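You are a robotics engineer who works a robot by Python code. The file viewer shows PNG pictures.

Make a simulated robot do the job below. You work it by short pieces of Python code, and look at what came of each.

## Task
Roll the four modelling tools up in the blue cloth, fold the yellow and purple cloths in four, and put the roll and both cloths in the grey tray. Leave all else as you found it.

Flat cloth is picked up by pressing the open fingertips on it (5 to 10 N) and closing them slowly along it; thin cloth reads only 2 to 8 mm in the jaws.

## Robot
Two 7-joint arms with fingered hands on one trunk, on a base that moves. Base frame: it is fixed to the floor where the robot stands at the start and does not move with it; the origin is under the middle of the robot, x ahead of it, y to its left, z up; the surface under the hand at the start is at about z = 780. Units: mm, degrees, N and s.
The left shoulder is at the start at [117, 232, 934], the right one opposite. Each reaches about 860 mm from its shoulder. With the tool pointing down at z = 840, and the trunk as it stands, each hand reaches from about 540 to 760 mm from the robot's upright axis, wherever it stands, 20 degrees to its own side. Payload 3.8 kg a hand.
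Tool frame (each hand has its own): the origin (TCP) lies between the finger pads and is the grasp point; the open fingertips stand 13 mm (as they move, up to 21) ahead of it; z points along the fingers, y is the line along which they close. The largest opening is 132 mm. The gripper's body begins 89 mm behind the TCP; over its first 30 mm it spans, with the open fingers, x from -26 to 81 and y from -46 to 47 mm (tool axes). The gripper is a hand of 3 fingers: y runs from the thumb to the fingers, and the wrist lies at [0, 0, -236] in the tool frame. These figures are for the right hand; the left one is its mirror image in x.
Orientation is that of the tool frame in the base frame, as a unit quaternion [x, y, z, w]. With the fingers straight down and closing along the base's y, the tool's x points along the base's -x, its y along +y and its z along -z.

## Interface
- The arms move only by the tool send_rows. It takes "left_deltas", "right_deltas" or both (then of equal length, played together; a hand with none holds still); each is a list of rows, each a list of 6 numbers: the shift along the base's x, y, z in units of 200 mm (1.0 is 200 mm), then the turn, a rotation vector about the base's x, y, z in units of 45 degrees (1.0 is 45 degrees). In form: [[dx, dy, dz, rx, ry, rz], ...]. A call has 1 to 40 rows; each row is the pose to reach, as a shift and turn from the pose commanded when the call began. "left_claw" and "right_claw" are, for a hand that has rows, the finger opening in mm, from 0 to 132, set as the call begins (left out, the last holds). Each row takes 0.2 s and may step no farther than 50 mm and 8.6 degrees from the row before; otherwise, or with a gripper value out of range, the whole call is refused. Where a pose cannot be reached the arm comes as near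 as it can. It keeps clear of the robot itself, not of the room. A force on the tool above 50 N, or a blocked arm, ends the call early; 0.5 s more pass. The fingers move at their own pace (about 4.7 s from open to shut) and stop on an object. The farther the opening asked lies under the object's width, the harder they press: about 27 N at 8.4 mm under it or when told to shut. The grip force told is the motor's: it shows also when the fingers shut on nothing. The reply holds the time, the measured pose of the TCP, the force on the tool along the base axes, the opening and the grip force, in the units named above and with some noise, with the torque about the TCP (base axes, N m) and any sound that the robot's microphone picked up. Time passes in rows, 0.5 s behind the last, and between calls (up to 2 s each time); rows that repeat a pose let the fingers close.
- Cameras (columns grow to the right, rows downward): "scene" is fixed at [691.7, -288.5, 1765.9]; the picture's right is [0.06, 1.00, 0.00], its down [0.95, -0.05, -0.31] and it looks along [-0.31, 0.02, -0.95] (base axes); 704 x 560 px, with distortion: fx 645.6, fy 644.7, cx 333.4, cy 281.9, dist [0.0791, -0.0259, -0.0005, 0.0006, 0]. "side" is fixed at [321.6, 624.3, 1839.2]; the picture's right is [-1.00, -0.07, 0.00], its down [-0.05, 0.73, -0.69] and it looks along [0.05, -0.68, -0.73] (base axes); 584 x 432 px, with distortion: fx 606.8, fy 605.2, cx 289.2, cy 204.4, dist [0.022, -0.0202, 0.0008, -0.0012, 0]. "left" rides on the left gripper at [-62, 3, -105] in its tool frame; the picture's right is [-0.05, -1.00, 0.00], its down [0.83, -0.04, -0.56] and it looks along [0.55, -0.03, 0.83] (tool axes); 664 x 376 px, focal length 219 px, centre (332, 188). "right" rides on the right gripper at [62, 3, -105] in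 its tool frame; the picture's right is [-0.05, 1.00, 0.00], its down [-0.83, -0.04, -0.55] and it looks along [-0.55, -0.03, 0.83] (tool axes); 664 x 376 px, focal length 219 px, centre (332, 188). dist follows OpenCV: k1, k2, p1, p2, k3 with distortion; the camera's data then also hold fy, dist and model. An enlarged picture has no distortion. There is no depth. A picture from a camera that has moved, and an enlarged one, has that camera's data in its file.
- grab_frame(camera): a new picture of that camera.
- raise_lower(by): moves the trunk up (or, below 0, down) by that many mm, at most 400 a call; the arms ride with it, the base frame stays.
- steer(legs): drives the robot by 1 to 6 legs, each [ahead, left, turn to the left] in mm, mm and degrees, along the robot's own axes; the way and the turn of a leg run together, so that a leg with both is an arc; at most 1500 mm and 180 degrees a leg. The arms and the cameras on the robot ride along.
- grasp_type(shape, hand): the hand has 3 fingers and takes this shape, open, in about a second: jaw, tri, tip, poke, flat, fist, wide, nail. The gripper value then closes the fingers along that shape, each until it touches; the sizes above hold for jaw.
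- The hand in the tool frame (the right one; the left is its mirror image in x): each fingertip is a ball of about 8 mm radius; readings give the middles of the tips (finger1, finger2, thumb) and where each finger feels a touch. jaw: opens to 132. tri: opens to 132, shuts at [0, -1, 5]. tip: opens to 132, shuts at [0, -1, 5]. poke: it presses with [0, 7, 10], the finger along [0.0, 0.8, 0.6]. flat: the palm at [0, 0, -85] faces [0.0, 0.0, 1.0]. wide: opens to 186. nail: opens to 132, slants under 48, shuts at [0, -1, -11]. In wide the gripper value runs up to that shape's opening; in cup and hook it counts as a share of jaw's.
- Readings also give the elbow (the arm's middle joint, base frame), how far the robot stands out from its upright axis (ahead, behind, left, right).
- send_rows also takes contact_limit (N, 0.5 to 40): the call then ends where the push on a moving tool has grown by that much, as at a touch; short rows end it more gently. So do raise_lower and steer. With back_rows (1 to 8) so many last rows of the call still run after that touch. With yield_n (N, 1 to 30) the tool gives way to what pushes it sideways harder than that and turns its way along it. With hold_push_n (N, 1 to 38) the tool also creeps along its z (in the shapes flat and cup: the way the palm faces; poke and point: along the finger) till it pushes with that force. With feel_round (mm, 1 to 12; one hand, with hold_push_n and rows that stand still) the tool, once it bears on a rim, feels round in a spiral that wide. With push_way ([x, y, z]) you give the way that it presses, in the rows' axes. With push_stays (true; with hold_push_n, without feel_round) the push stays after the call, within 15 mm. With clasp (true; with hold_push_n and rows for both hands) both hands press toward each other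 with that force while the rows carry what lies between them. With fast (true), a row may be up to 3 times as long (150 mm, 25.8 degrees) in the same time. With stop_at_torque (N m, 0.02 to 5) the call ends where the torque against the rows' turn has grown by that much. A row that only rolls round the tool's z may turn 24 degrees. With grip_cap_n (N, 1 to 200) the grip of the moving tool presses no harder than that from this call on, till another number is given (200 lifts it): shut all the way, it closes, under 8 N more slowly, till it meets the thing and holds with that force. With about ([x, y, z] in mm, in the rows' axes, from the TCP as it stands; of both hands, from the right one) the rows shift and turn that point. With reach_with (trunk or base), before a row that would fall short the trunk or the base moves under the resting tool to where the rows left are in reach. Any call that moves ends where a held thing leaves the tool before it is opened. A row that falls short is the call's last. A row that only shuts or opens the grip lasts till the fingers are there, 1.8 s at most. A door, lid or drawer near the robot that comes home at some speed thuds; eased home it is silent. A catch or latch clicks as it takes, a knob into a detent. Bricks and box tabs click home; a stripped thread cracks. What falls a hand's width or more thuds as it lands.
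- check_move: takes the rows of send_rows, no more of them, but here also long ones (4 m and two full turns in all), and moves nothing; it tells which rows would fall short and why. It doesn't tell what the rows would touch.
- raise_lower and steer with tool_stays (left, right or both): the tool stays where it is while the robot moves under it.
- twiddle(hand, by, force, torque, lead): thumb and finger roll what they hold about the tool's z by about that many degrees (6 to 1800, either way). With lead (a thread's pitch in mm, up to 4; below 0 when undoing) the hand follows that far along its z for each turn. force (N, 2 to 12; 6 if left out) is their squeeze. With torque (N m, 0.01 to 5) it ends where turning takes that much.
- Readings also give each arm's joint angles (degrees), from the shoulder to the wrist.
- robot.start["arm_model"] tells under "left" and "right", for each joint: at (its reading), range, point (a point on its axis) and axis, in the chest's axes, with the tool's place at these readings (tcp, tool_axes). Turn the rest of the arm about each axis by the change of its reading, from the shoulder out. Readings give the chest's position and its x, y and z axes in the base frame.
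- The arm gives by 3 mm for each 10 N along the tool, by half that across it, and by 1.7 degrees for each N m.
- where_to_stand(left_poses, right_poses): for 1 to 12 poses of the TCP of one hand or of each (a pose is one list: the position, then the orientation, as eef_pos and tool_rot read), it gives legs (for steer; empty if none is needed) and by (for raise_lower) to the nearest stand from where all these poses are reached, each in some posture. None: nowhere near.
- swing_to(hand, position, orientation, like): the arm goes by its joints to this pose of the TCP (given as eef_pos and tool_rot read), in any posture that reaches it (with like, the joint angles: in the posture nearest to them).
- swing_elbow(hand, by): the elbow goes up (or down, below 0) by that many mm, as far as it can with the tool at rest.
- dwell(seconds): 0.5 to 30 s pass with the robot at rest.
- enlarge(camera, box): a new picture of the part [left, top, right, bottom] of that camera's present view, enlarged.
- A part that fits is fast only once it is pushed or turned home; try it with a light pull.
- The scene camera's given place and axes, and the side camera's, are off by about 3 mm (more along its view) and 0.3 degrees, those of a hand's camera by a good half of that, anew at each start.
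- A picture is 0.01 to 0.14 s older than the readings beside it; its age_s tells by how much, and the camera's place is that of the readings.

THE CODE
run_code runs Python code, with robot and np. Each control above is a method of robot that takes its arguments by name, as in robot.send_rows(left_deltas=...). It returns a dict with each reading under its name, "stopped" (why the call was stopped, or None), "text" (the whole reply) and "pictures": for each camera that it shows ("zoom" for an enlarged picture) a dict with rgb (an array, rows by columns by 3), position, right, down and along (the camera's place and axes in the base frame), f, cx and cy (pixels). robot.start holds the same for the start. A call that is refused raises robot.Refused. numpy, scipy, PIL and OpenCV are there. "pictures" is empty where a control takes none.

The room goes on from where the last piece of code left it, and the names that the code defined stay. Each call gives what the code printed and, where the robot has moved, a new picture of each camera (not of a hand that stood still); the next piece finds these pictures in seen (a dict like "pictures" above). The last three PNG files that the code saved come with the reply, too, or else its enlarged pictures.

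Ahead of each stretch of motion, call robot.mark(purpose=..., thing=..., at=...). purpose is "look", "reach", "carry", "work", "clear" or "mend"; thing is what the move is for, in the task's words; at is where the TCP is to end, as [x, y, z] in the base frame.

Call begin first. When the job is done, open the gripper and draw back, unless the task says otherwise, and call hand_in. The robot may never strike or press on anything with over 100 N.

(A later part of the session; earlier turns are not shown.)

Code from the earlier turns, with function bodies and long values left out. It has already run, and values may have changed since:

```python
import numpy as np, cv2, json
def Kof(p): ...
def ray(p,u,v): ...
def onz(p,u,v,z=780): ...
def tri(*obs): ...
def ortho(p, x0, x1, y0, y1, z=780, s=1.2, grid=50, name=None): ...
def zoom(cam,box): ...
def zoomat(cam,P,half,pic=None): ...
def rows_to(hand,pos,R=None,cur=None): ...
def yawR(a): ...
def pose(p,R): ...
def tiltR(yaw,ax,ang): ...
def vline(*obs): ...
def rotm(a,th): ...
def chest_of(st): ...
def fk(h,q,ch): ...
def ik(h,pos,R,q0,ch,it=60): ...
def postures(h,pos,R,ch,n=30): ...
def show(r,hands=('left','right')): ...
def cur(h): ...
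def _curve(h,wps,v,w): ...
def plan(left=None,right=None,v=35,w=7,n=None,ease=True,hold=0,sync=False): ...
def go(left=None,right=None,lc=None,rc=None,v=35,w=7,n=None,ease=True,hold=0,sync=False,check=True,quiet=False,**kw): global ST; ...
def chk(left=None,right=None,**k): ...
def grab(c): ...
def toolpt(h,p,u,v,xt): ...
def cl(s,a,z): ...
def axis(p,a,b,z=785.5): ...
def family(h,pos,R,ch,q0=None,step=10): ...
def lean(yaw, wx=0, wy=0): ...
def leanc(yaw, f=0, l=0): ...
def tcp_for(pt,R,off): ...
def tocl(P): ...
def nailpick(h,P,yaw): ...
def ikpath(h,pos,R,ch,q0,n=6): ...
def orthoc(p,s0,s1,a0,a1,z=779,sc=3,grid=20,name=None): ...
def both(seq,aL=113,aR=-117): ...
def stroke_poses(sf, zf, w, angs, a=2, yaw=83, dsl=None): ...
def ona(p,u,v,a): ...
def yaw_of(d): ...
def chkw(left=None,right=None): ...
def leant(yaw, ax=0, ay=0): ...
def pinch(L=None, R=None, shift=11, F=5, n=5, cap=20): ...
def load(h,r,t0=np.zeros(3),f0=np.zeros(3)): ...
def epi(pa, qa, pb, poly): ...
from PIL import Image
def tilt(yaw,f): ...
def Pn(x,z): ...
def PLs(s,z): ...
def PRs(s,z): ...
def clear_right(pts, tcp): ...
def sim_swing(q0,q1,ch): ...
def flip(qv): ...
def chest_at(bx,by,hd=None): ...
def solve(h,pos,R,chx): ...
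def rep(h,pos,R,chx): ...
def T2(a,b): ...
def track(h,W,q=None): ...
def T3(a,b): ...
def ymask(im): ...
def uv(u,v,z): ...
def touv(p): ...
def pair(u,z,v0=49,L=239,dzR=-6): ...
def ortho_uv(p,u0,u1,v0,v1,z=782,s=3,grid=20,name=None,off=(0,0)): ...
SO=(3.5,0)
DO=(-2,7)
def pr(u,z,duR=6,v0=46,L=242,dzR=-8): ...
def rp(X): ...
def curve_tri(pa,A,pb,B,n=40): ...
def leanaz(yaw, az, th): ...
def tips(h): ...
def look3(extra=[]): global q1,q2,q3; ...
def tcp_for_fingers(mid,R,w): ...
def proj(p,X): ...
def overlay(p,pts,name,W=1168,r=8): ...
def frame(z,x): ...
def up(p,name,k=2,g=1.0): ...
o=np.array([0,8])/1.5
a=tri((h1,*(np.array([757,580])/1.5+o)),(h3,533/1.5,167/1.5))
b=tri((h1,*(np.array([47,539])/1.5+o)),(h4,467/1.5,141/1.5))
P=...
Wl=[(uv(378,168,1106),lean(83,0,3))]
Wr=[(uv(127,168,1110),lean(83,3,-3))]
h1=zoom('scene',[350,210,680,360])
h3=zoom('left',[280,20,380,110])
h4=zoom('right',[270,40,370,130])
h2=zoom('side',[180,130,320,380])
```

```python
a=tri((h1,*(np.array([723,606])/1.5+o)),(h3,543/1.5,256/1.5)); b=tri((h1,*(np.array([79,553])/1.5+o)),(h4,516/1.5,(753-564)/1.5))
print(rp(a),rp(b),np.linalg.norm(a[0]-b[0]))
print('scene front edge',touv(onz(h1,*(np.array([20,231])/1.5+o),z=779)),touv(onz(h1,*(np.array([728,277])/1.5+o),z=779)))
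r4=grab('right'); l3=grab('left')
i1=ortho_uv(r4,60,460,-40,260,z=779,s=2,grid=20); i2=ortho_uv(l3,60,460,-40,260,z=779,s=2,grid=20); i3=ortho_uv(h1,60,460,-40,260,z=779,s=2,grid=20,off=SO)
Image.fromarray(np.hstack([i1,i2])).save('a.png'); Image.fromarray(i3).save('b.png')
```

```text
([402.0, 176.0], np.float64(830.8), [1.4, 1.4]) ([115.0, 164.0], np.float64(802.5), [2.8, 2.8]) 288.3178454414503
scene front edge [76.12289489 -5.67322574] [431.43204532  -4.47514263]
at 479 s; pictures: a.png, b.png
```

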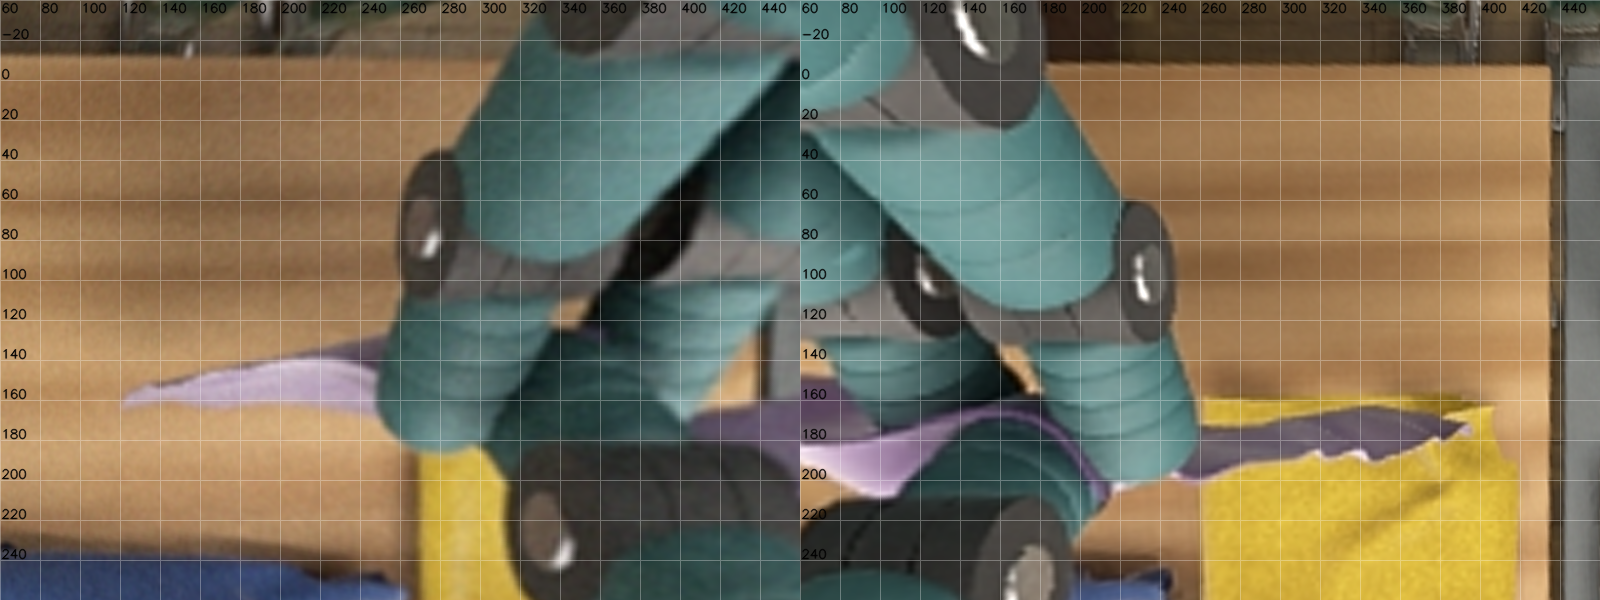

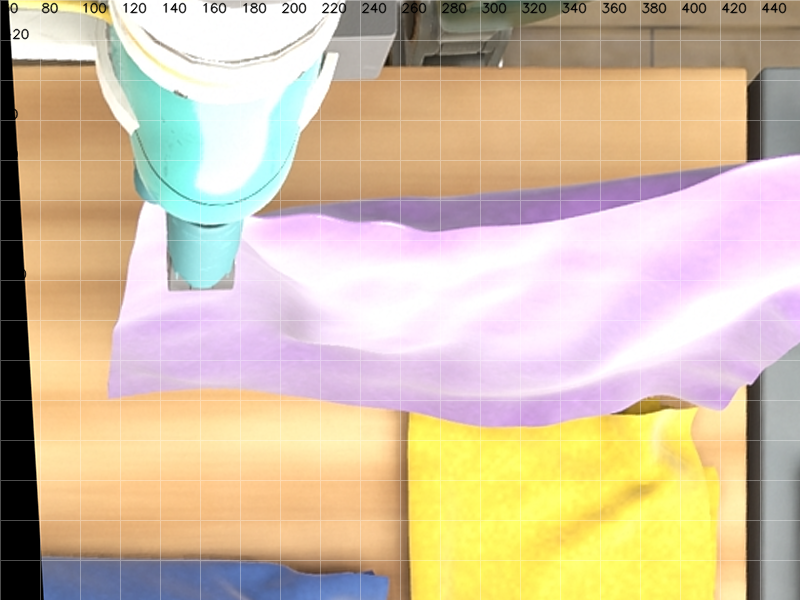

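```python
lay=[(156,1086,1),(138,1066,4),(108,1046,9),(62,1008,16),(18,963,24),(-12,928,28)]
Wl=[(uv(378,v,z),lean(83,w*0.7,2)) for v,z,w in lay]; Wr=[(uv(126,v,z+4),lean(83,w+2,-2)) for v,z,w in lay]
track('right',Wr)
if chkw(Wl,Wr):
    robot.mark(purpose='work',thing='purple cloth',at=[float(x) for x in Wr[-1][0]])
    go(left=Wl,right=Wr,v=16,w=4,sync=True)
    h1=zoom('scene',[340,180,640,380]); h2=zoom('side',[190,200,370,410])
    i1=ortho_uv(h1,80,440,-40,200,z=781,s=3,off=SO); i2=ortho_uv(h2,80,440,-40,200,z=781,s=3,off=DO)
    Image.fromarray(i1).save('a.png'); Image.fromarray(i2).save('b.png'); up(h2,'c.png',2)
```

```text
r [ 449. -198. 1090.] err 0.0 [107, 66, -80, 90, -69, 95, 47] elb [ 215. -372. 1296.] clr 116
r [ 431. -196. 1070.] err 0.1 [105, 66, -81, 93, -68, 95, 48] elb [ 213. -377. 1288.] clr 111
r [ 402. -192. 1050.] err 0.1 [104, 67, -81, 97, -66, 95, 50] elb [ 210. -383. 1281.] clr 104
r [ 356. -187. 1012.] err 0.0 [100, 68, -83, 103, -63, 94, 54] elb [ 206. -392. 1266.] clr 95
r [ 312. -181.  967.] err 0.0 [95, 67, -86, 107, -62, 93, 56] elb [ 208. -395. 1243.] clr 94
r [ 283. -178.  932.] err 0.2 [91, 67, -88, 110, -63, 90, 57] elb [ 209. -398. 1225.] clr 92
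every row is in reach
t 483.0 stopped None
left pos [313.5, 72.6, 928.3] z [-0.33 -0.04 -0.94] y [-0.94  0.13  0.32] w 0.0 gf 20.5 F [-0.3, -0.1, -0.5] elb [386.0, 376.2, 1202.9] q [95, 43, -82, 110, -71, 77, 84]
right pos [282.3, -177.7, 932.6] z [-0.5   0.03 -0.87] y [-0.86  0.11  0.5 ] w 0.0 gf 20.0 F [-0.7, 0.2, 0.0] elb [208.9, -397.0, 1229.9] q [93, 67, -90, 110, -63, 89, 57]
  >> ["left joints allow a turn about the tool's z of: [260.0, -150.0]", "right joints allow a turn about the tool's z of: [120.0, -230.0]", 'stops so far: 2']
at 483 s; pictures: scene, right, left, side, a.png, b.png, c.png
```

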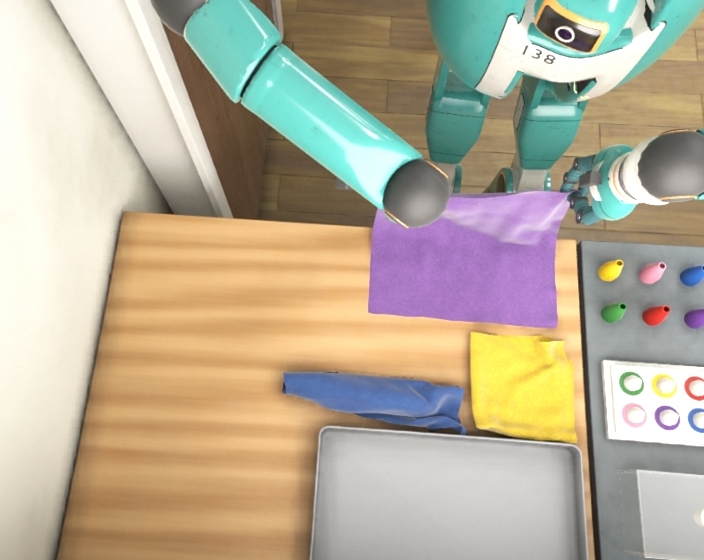

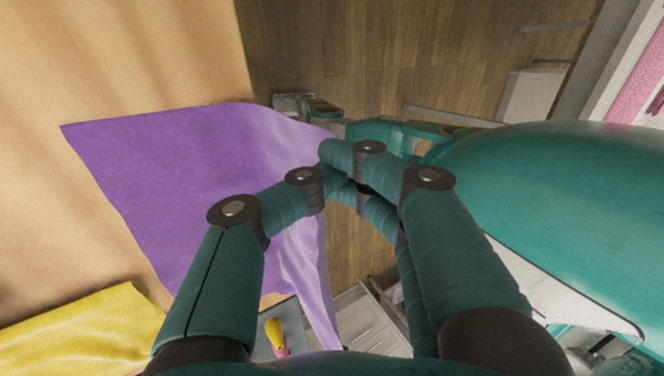

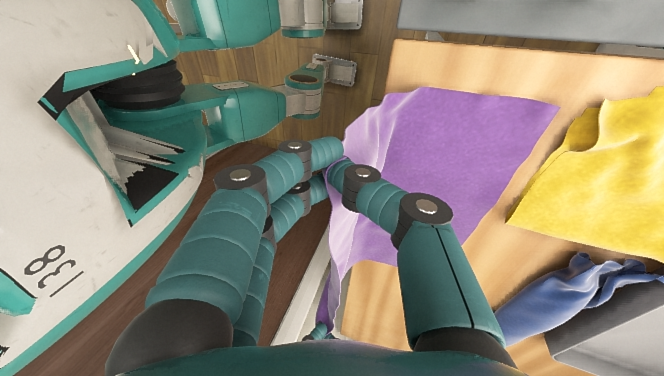

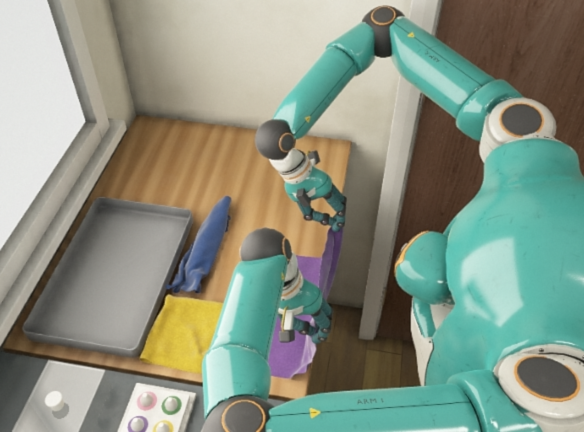

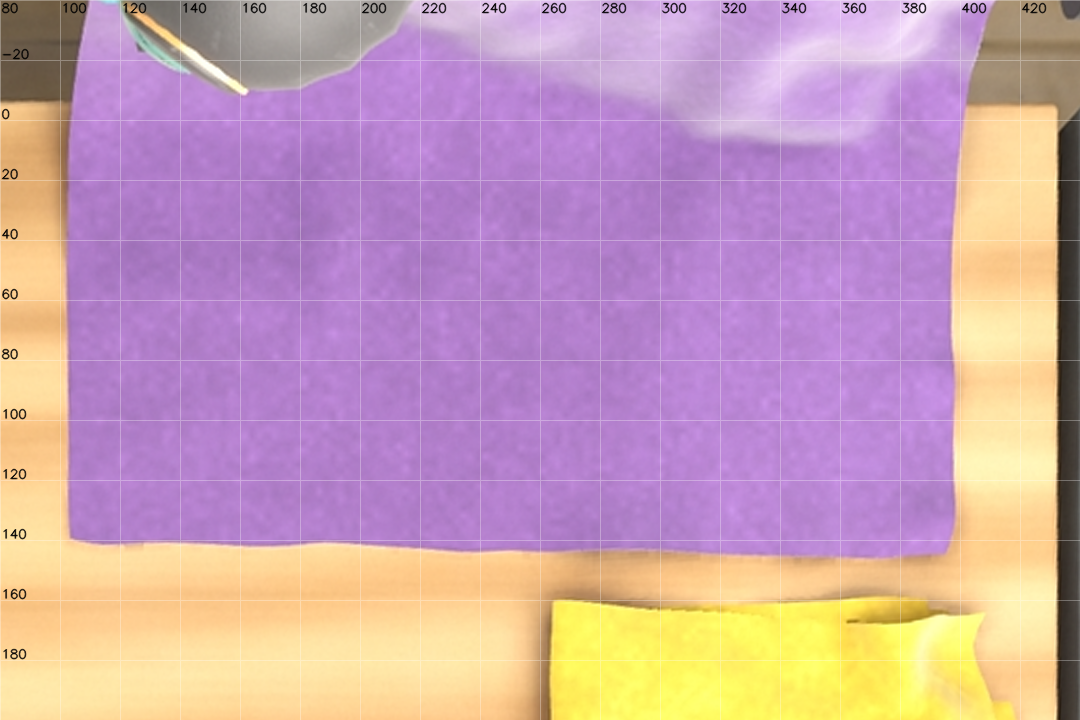

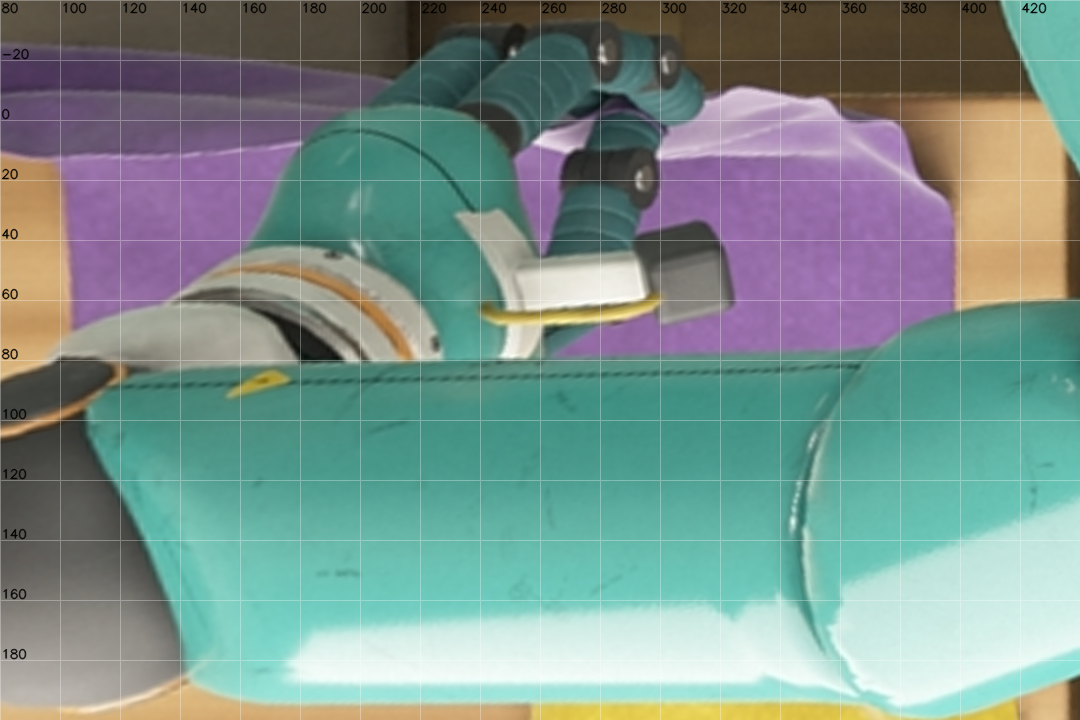

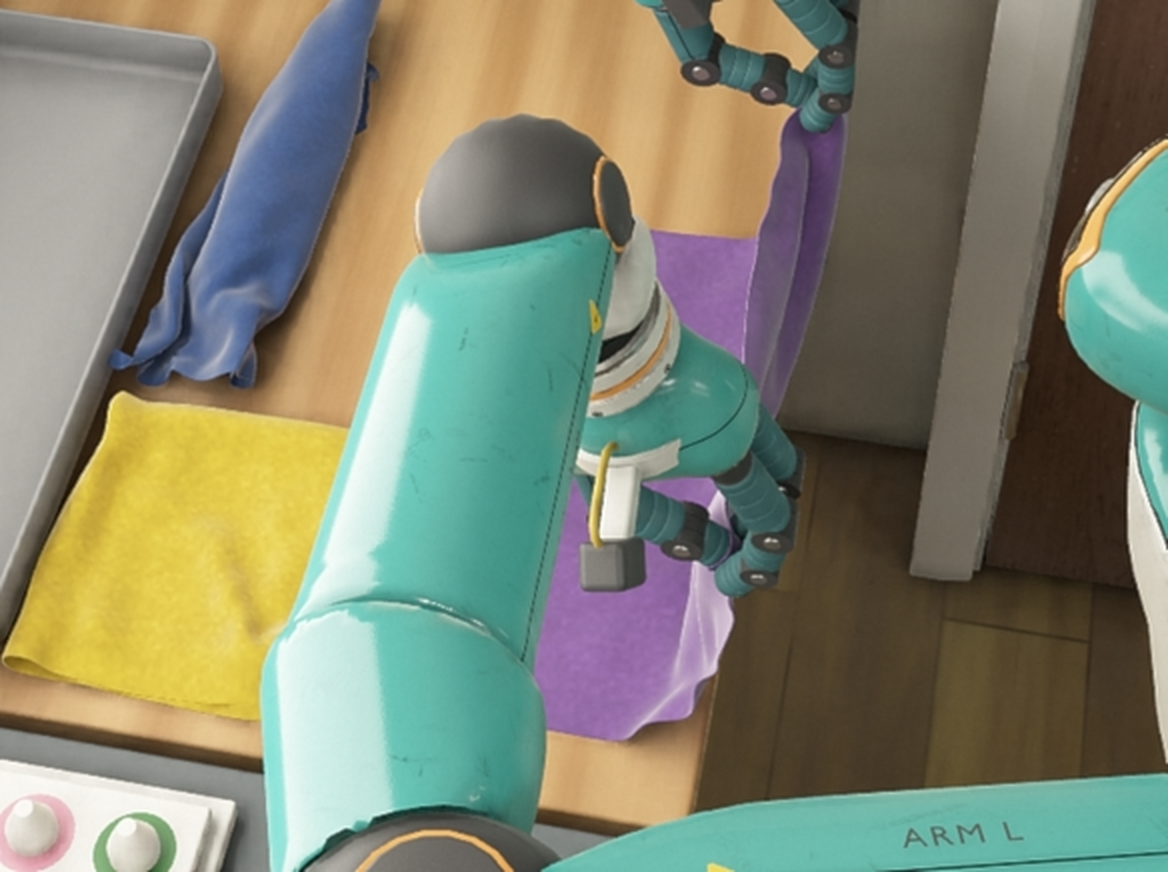

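```python
lay=[(2,906,26),(42,888,24),(80,860,22),(106,826,20)]
Wl=[(uv(379+i*0.4,v+3,z),lean(83,w*0.85,2)) for i,(v,z,w) in enumerate(lay)]; Wr=[(uv(125-i*0.8,v-1,z+2),lean(83,w+2,-2)) for i,(v,z,w) in enumerate(lay)]
track('right',Wr)
if chkw(Wl,Wr):
    robot.mark(purpose='work',thing='purple cloth',at=[float(x) for x in uv(122,122,801)])
    go(left=Wl,right=Wr,v=16,w=4,sync=True)
    h1=zoom('scene',[340,180,640,380]); h2=zoom('side',[190,200,370,410])
    i1=ortho_uv(h1,80,440,-40,200,z=786,s=3,off=SO); i2=ortho_uv(h2,80,440,-40,200,z=786,s=3,off=DO)
    Image.fromarray(i1).save('a.png'); Image.fromarray(i2).save('b.png')
```

```text
r [ 295. -180.  908.] err 0.1 [91, 65, -91, 108, -66, 86, 55] elb [ 215. -394. 1218.] clr 98
r [ 335. -186.  890.] err 0.1 [90, 61, -91, 99, -68, 86, 51] elb [ 230. -381. 1206.] clr 117
r [ 373. -191.  862.] err 0.0 [88, 57, -92, 89, -70, 85, 46] elb [ 245. -365. 1188.] clr 140
r [ 398. -195.  828.] err 0.2 [85, 52, -92, 82, -73, 82, 42] elb [ 256. -351. 1168.] clr 157
every row is in reach
t 486.2 stopped None
left pos [434.3, 60.5, 825.7] z [-0.29 -0.03 -0.95] y [-0.95  0.13  0.29] w 0.0 gf 19.7 F [-0.4, -0.3, -0.5] elb [387.0, 329.1, 1140.9] q [87, 32, -86, 77, -76, 77, 60]
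right pos [398.1, -195.7, 827.3] z [-0.38  0.04 -0.92] y [-0.92  0.11  0.38] w 0.0 gf 19.8 F [-0.4, 0.5, -0.2] elb [255.9, -351.0, 1163.9] q [85, 52, -91, 81, -73, 83, 41]
  >> ["left joints allow a turn about the tool's z of: [230.0, -140.0]", "right joints allow a turn about the tool's z of: [150.0, -210.0]", 'stops so far: 2']
at 486 s; pictures: scene, right, left, side, a.png, b.png
```

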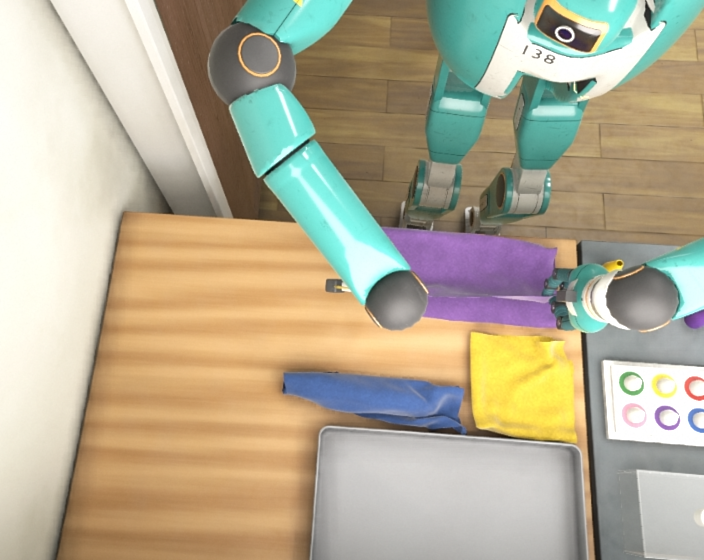

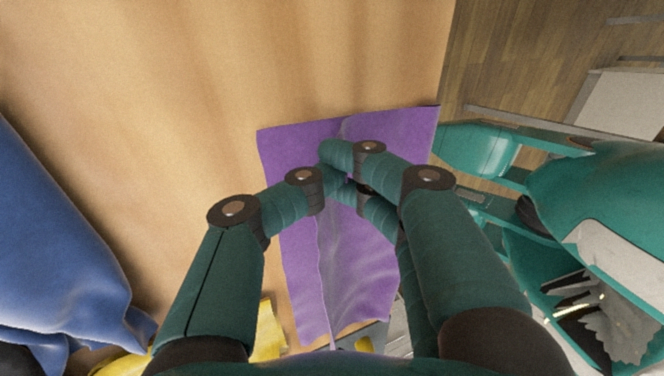

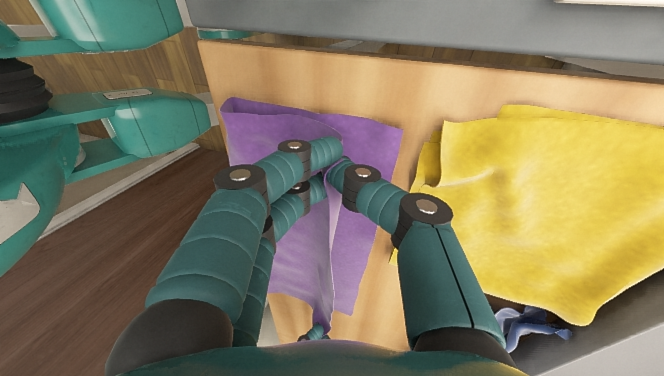

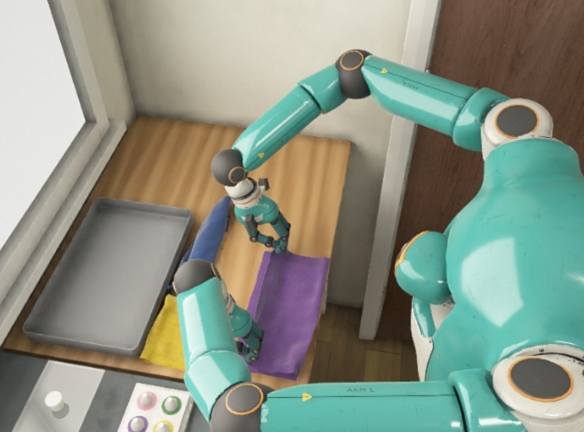

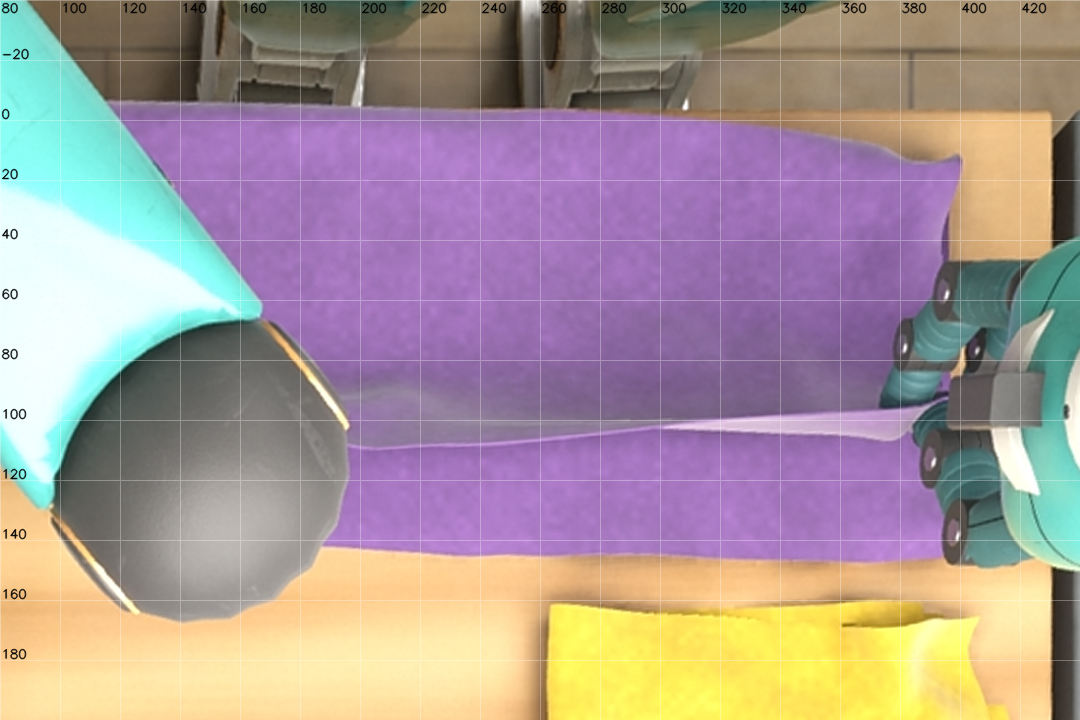

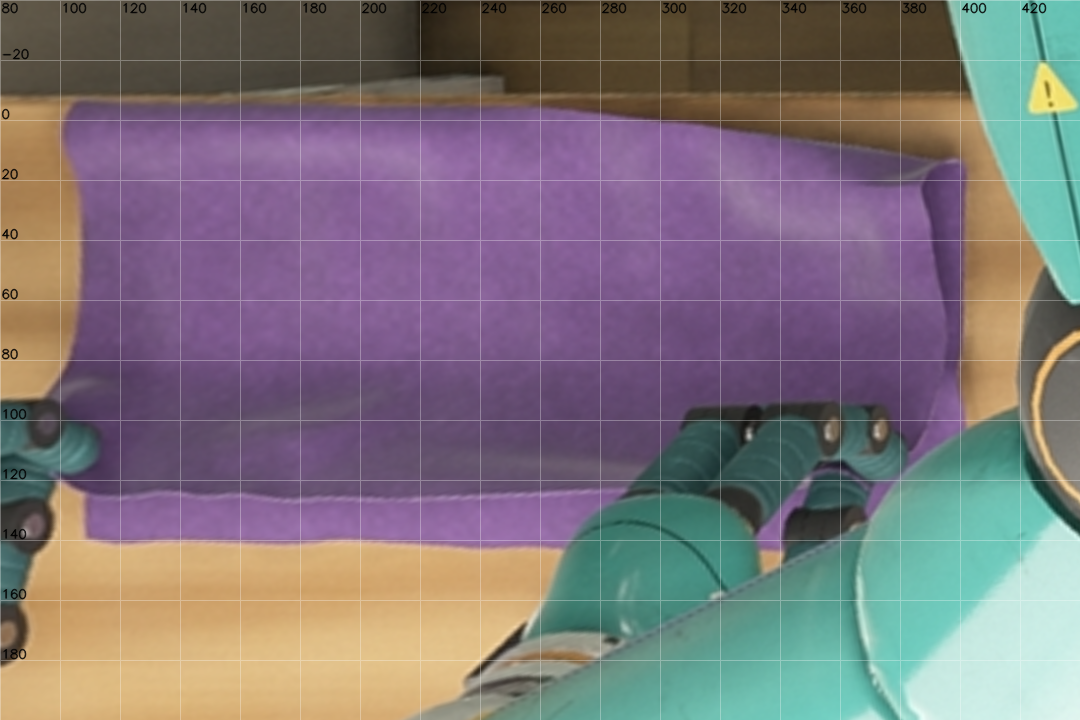

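```python
Wl=[(uv(381,119,813),lean(83,18,2)),(uv(381,124,802),lean(83,18,2))]; Wr=[(uv(121,117,815),lean(83,20,-2)),(uv(121,123,803),lean(83,20,-2))]
go(left=Wl,right=Wr,v=10,sync=True)
h1=zoom('scene',[340,180,640,380]); h2=zoom('side',[190,200,370,410])
i1=ortho_uv(h1,80,440,-40,200,z=786,s=3,off=SO); i2=ortho_uv(h2,80,440,-40,200,z=786,s=3,off=DO)
Image.fromarray(i1).save('a.png'); Image.fromarray(i2).save('b.png')
```

```text
t 489.8 stopped None
left pos [449.0, 58.3, 802.2] z [-0.31 -0.03 -0.95] y [-0.94  0.13  0.3 ] w 0.0 gf 20.3 F [-0.3, -0.5, 0.6] elb [384.1, 313.0, 1124.1] q [86, 28, -86, 69, -76, 78, 55]
right pos [416.0, -198.3, 803.9] z [-0.35  0.03 -0.94] y [-0.93  0.12  0.35] w 0.0 gf 20.1 F [-0.6, 0.4, -0.4] elb [262.0, -341.2, 1150.1] q [83, 49, -91, 76, -75, 81, 39]
  >> ["left joints allow a turn about the tool's z of: [220.0, -120.0]", "right joints allow a turn about the tool's z of: [150.0, -210.0]", 'stops so far: 2']
at 490 s; pictures: scene, right, left, side, a.png, b.png
```

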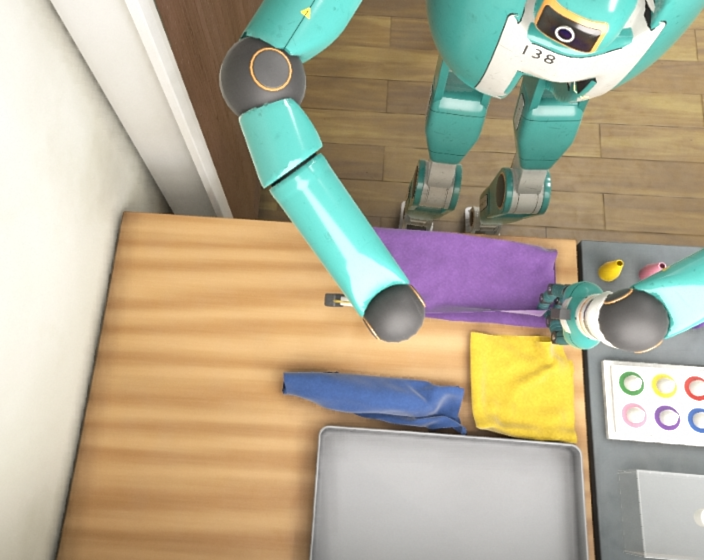

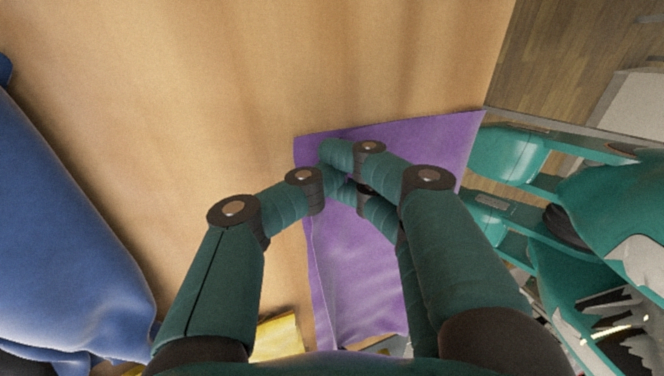

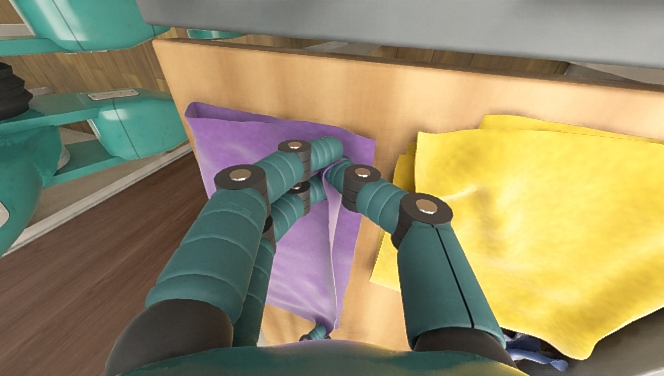

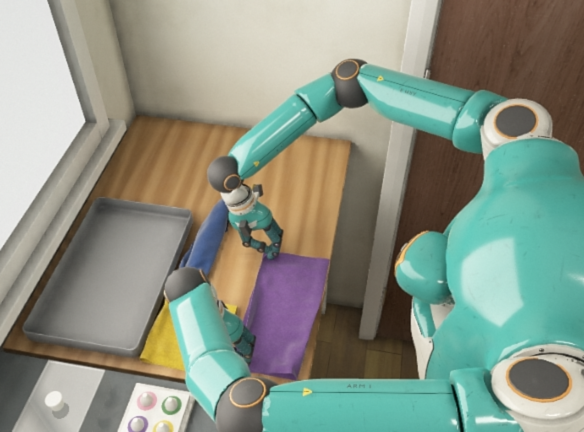

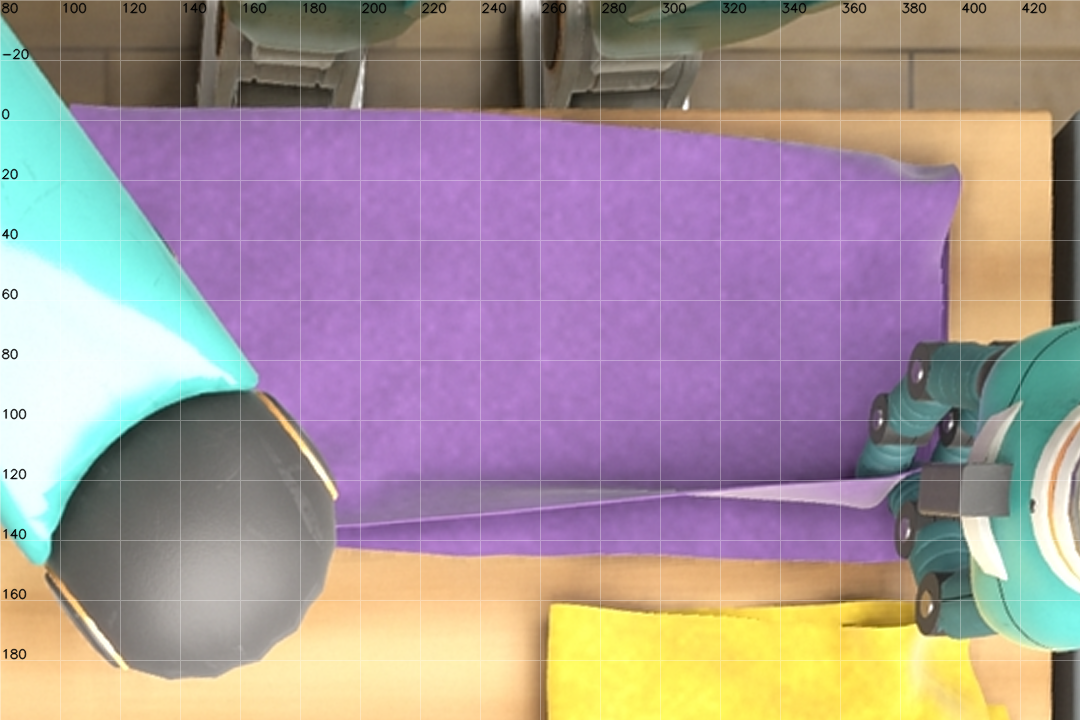

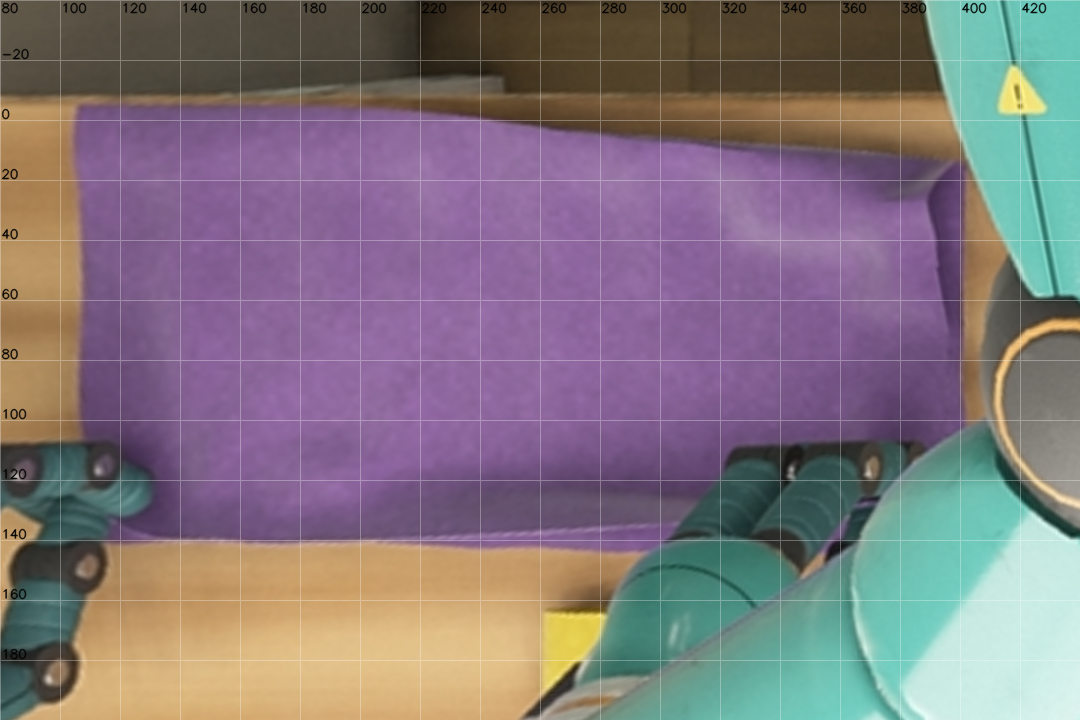

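```python
RLm=lean(-7,7,-2); RRm=lean(-7,-7,-1)
Wl0=[(uv(381,133,806),lean(83,15,2)),(uv(381,138,815),lean(83,12,2))]; Wr0=[(uv(121,132,807),lean(83,17,-2)),(uv(121,137,816),lean(83,14,-2))]
Wl=[(uv(378,140,850),lean(78,10,2)),(uv(315,132,868),lean(35,8,0)),(uv(258,124,838),RLm),(uv(252,121,815),RLm)]
Wr=[(uv(124,135,850),lean(78,10,-2)),(uv(185,70,868),lean(35,2,-2)),(uv(245,24,838),RRm),(uv(252,24,815),RRm)]
track('left',Wl0+Wl); track('right',Wr0+Wr); chkw(Wl0+Wl,Wr0+Wr)
```

```text
l [458.  58. 806.] err 0.0 [86, 29, -87, 71, -78, 76, 57] elb [ 386.  316. 1130.] 
l [463.  57. 815.] err 0.0 [88, 31, -87, 74, -80, 75, 59] elb [ 387.  321. 1139.] 
l [464.  54. 850.] err 0.1 [91, 33, -86, 78, -80, 76, 58] elb [ 390.  326. 1162.] 
l [449.  -8. 868.] err 0.0 [94, 23, -84, 73, -82, 80, 20] elb [ 387.  269. 1165.] 
l [434. -63. 838.] err 0.0 [94, 10, -85, 60, -85, 80, -22] elb [ 367.  203. 1142.] 
l [430. -69. 815.] err 0.0 [92, 8, -86, 57, -86, 79, -23] elb [ 360.  194. 1128.] 
r [ 425. -200.  807.] err 0.0 [83, 51, -91, 78, -77, 79, 40] elb [ 258. -346. 1155.] clr 162
r [ 430. -201.  816.] err 0.0 [84, 53, -91, 81, -78, 77, 42] elb [ 253. -354. 1164.] clr 154
r [ 428. -198.  850.] err 0.1 [87, 57, -90, 89, -79, 75, 51] elb [ 242. -369. 1188.] clr 134
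r [ 371. -129.  868.] err 0.0 [92, 61, -93, 114, -90, 68, 119] elb [ 234. -376. 1212.] clr 125
r [333. -64. 838.] err 0.0 [56, 44, -57, 125, -123, 99, 172] elb [ 206. -347. 1026.] clr 135
r [334. -57. 815.] err 0.0 [54, 42, -59, 123, -126, 97, 171] elb [ 204. -340. 1015.] clr 140
every row is in reach
at 492 s; pictures: scene, side
```

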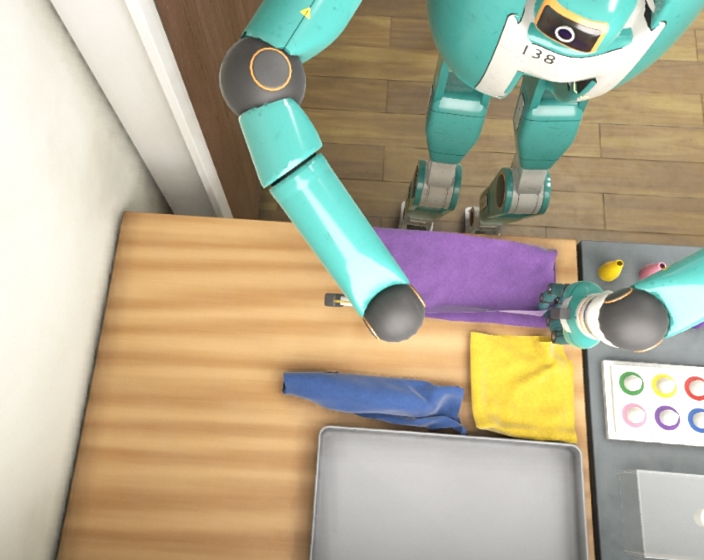

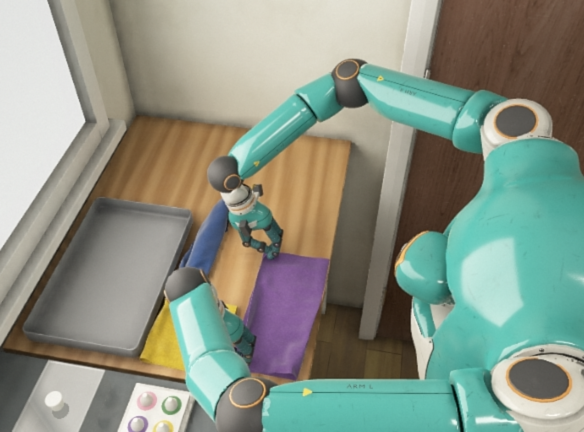

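```python
for yw in (3,8,13):
    RRm=lean(yw,-6,-1)
    Wr=[(uv(124,135,850),lean(78,10,-2)),(uv(185,70,868),lean(45,2,-2)),(uv(245,24,838),RRm),(uv(251,26,795),RRm)]
    track('right',Wr); print()
```

```text
r [ 428. -198.  850.] err 0.0 [87, 57, -90, 89, -79, 75, 51] elb [ 242. -369. 1188.] clr 134
r [ 371. -129.  868.] err 0.0 [91, 61, -92, 114, -90, 68, 109] elb [ 234. -376. 1212.] clr 124
r [333. -64. 838.] err 0.1 [78, 51, -82, 125, -113, 78, 172] elb [ 249. -354. 1136.] clr 150
r [336. -58. 795.] err 0.2 [75, 48, -85, 121, -118, 75, 172] elb [ 250. -344. 1109.] clr 159

r [ 428. -198.  850.] err 0.0 [87, 57, -90, 89, -79, 75, 51] elb [ 242. -369. 1188.] clr 134
r [ 371. -129.  868.] err 0.0 [91, 61, -92, 114, -90, 68, 109] elb [ 234. -376. 1212.] clr 124
r [333. -64. 838.] err 0.0 [89, 52, -94, 125, -110, 69, 171] elb [ 262. -343. 1181.] clr 167
r [336. -58. 795.] err 0.2 [84, 48, -96, 121, -116, 67, 171] elb [ 268. -333. 1151.] clr 179

r [ 428. -198.  850.] err 0.0 [87, 57, -90, 89, -79, 75, 51] elb [ 242. -369. 1188.] clr 134
r [ 371. -129.  868.] err 0.0 [91, 61, -92, 114, -90, 68, 109] elb [ 234. -376. 1212.] clr 124
r [333. -64. 838.] err 0.0 [89, 52, -94, 125, -110, 69, 166] elb [ 263. -343. 1182.] clr 168
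r [336. -58. 795.] err 0.2 [85, 48, -97, 121, -116, 67, 166] elb [ 268. -332. 1152.] clr 179
at 492 s; pictures: none, as the robot has not moved
```

```python
for yw in (173,165):
    RLm=lean(yw,-6,1)
    Wl=[(uv(378,138,850),lean(90,10,2)),(uv(318,70,868),lean(130,2,2)),(uv(258,24,838),RLm),(uv(251,26,795),RLm)]
    track('left',Wl); print()
RRm=lean(173,7,1)
Wr=[(uv(124,135,850),lean(90,10,-2)),(uv(185,132,868),lean(130,8,-1)),(uv(245,124,838),RRm),(uv(251,121,795),RRm)]
track('right',Wr); chkw(Wl,Wr)
```

```text
l [462.  54. 850.] err 0.0 [91, 33, -87, 79, -80, 75, 70] elb [ 390.  327. 1164.] 
l [388.   3. 868.] err 0.0 [98, 29, -91, 97, -88, 70, 134] elb [ 391.  296. 1194.] 
l [335. -51. 838.] err 0.0 [59, 3, -53, 97, -140, 113, 172] elb [295. 234. 971.] 
l [336. -58. 795.] err 0.1 [57, 3, -57, 92, -143, 106, 170] elb [285. 236. 960.] 

l [462.  54. 850.] err 0.0 [91, 33, -87, 79, -80, 75, 70] elb [ 390.  327. 1164.] 
l [388.   3. 868.] err 0.0 [98, 29, -91, 97, -88, 70, 134] elb [ 391.  296. 1194.] 
l [335. -51. 838.] err 0.1 [66, 8, -60, 97, -131, 106, 171] elb [ 324.  244. 1004.] 
l [336. -58. 795.] err 0.1 [64, 7, -64, 92, -134, 101, 169] elb [314. 242. 990.] 

r [ 428. -198.  850.] err 0.0 [87, 57, -89, 89, -80, 76, 39] elb [ 241. -369. 1186.] clr 134
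r [ 433. -137.  868.] err 0.0 [89, 52, -87, 92, -82, 77, 9] elb [ 263. -343. 1189.] clr 168
r [432. -76. 838.] err 0.0 [89, 42, -88, 90, -87, 77, -26] elb [ 289. -299. 1165.] clr 216
r [430. -70. 795.] err 0.1 [85, 39, -90, 87, -90, 73, -26] elb [ 291. -288. 1140.] clr 225
every row is in reach
at 494 s; pictures: scene, side
```

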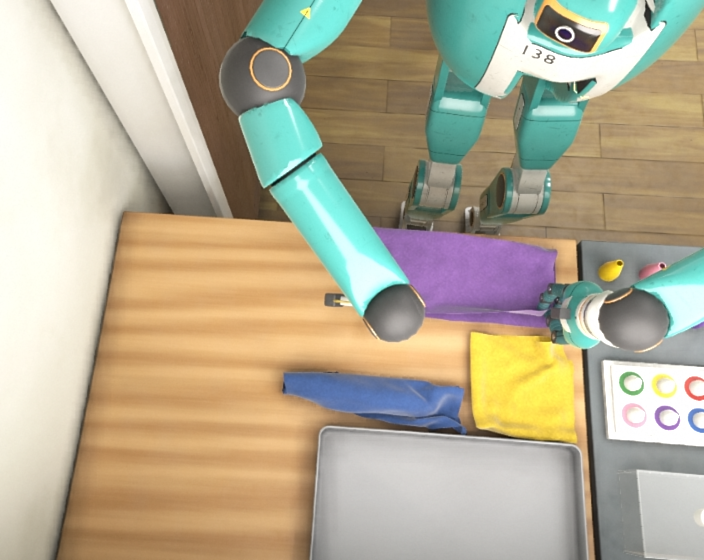

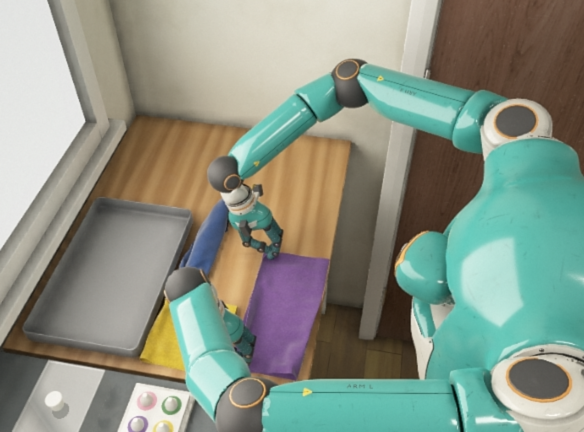

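```python
for yw,wx in ((0,0),(4,-1),(6,-2)):
    RRm=lean(yw,wx,-1)
    Wr=[(uv(124,135,850),lean(78,10,-2)),(uv(185,70,868),lean(45,4,-2)),(uv(245,26,838),RRm),(uv(251,26,795),RRm)]
    track('right',Wr[1:]); print()
RLm=lean(-7,11,-3)
Wl=[(uv(378,140,850),lean(78,10,2)),(uv(315,132,868),lean(35,11,0)),(uv(258,124,838),RLm),(uv(252,121,795),RLm)]
track('left',Wl)
```

```text
r [ 371. -129.  868.] err 0.1 [92, 60, -93, 112, -87, 69, 107] elb [ 238. -372. 1213.] clr 129
r [335. -64. 838.] err 0.0 [91, 51, -95, 120, -100, 67, 172] elb [ 268. -336. 1189.] clr 176
r [336. -58. 795.] err 0.2 [84, 47, -95, 116, -106, 67, 172] elb [ 270. -329. 1150.] clr 183

r [ 371. -129.  868.] err 0.1 [92, 60, -93, 112, -87, 69, 107] elb [ 238. -372. 1213.] clr 129
r [335. -64. 838.] err 0.0 [91, 51, -95, 121, -102, 67, 169] elb [ 267. -337. 1189.] clr 175
r [336. -58. 795.] err 0.2 [87, 47, -97, 117, -107, 65, 170] elb [ 273. -326. 1160.] clr 187

r [ 371. -129.  868.] err 0.1 [92, 60, -93, 112, -87, 69, 107] elb [ 238. -372. 1213.] clr 129
r [335. -64. 838.] err 0.0 [90, 51, -95, 122, -103, 67, 168] elb [ 266. -338. 1189.] clr 174
r [336. -58. 795.] err 0.2 [86, 47, -97, 117, -109, 65, 169] elb [ 272. -327. 1159.] clr 185

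l [464.  54. 850.] err 0.2 [91, 33, -86, 78, -80, 76, 58] elb [ 390.  326. 1161.] 
l [449.  -8. 868.] err 0.0 [94, 22, -83, 69, -80, 82, 17] elb [ 385.  264. 1160.] 
l [434. -63. 838.] err 0.0 [93, 8, -83, 53, -82, 84, -27] elb [ 361.  191. 1136.] 
l [430. -69. 795.] err 0.2 [90, 4, -85, 47, -84, 81, -29] elb [ 348.  176. 1111.]
at 494 s; pictures: none, as the robot has not moved
```

```python
RLm=lean(-7,11,-4.5); RRm=lean(8,-1,-0.5)
Wl=[(uv(378,140,850),lean(78,10,2)),(uv(315,134,868),lean(35,11,0)),(uv(258,126,840),RLm),(uv(252,121,818),RLm)]
Wr=[(uv(124,135,850),lean(78,10,-2)),(uv(185,70,868),lean(45,4,-2)),(uv(245,27,840),RRm),(uv(251,27,818),RRm)]
if chkw(Wl0+Wl,Wr0+Wr):
    robot.mark(purpose='clear',thing='purple cloth',at=[float(x) for x in Wr[0][0]])
    go(left=Wl0,right=Wr0,lc=20,rc=20,n=5,sync=True)
    robot.mark(purpose='reach',thing='purple cloth',at=[float(x) for x in uv(251,27,795)])
    go(left=Wl,right=Wr,lc=38,rc=38,v=30,w=7,sync=True)
    h1=zoom('scene',[340,180,640,380]); h2=zoom('side',[190,200,370,410])
    i1=ortho_uv(h1,80,440,-40,200,z=783,s=2.2,off=SO); i2=ortho_uv(h2,80,440,-40,200,z=783,s=2.2,off=DO)
    Image.fromarray(np.vstack([i1,i2])).save('a.png')
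    i1=ortho_uv(grab('left'),80,440,-40,200,z=782,s=2.2); i2=ortho_uv(grab('right'),80,440,-40,200,z=782,s=2.2)
    Image.fromarray(np.vstack([i1,i2])).save('b.png')
```

```text
every row is in reach
t 497.3 stopped None
left pos [462.4, 57.5, 814.7] z [-0.21 -0.04 -0.98] y [-0.97  0.13  0.2 ] w 22.0 gf 0.0 F [-0.2, 0.1, -0.4] elb [387.1, 322.1, 1139.9] q [88, 31, -87, 74, -80, 74, 60]
right pos [429.3, -200.7, 815.3] z [-0.24  0.03 -0.97] y [-0.96  0.12  0.24] w 20.5 gf 0.1 F [-0.5, 0.3, -0.7] elb [253.0, -355.1, 1163.9] q [84, 53, -91, 82, -79, 76, 42]
  >> ["left joints allow a turn about the tool's z of: [230.0, -110.0]", "right joints allow a turn about the tool's z of: [130.0, -210.0]", 'stops so far: 2']
t 501.0 stopped None
left pos [429.8, -69.3, 818.5] z [-0.19  0.08 -0.98] y [0.12 0.99 0.05] w 39.2 gf 0.1 F [0.0, 0.0, -0.6] elb [349.0, 174.0, 1125.2] q [92, 4, -85, 47, -83, 84, -28]
right pos [336.6, -58.7, 818.5] z [ 0.02  0.01 -1.  ] y [-0.14  0.99  0.01] w 37.8 gf 0.1 F [-0.1, 0.2, -0.4] elb [271.8, -329.1, 1174.0] q [88, 48, -96, 118, -104, 67, 165]
  >> ["left joints allow a turn about the tool's z of: [140.0, -200.0]", "right joints allow a turn about the tool's z of: [10.0, -340.0]", 'stops so far: 2']
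at 501 s; pictures: scene, right, left, side, a.png, b.png
```

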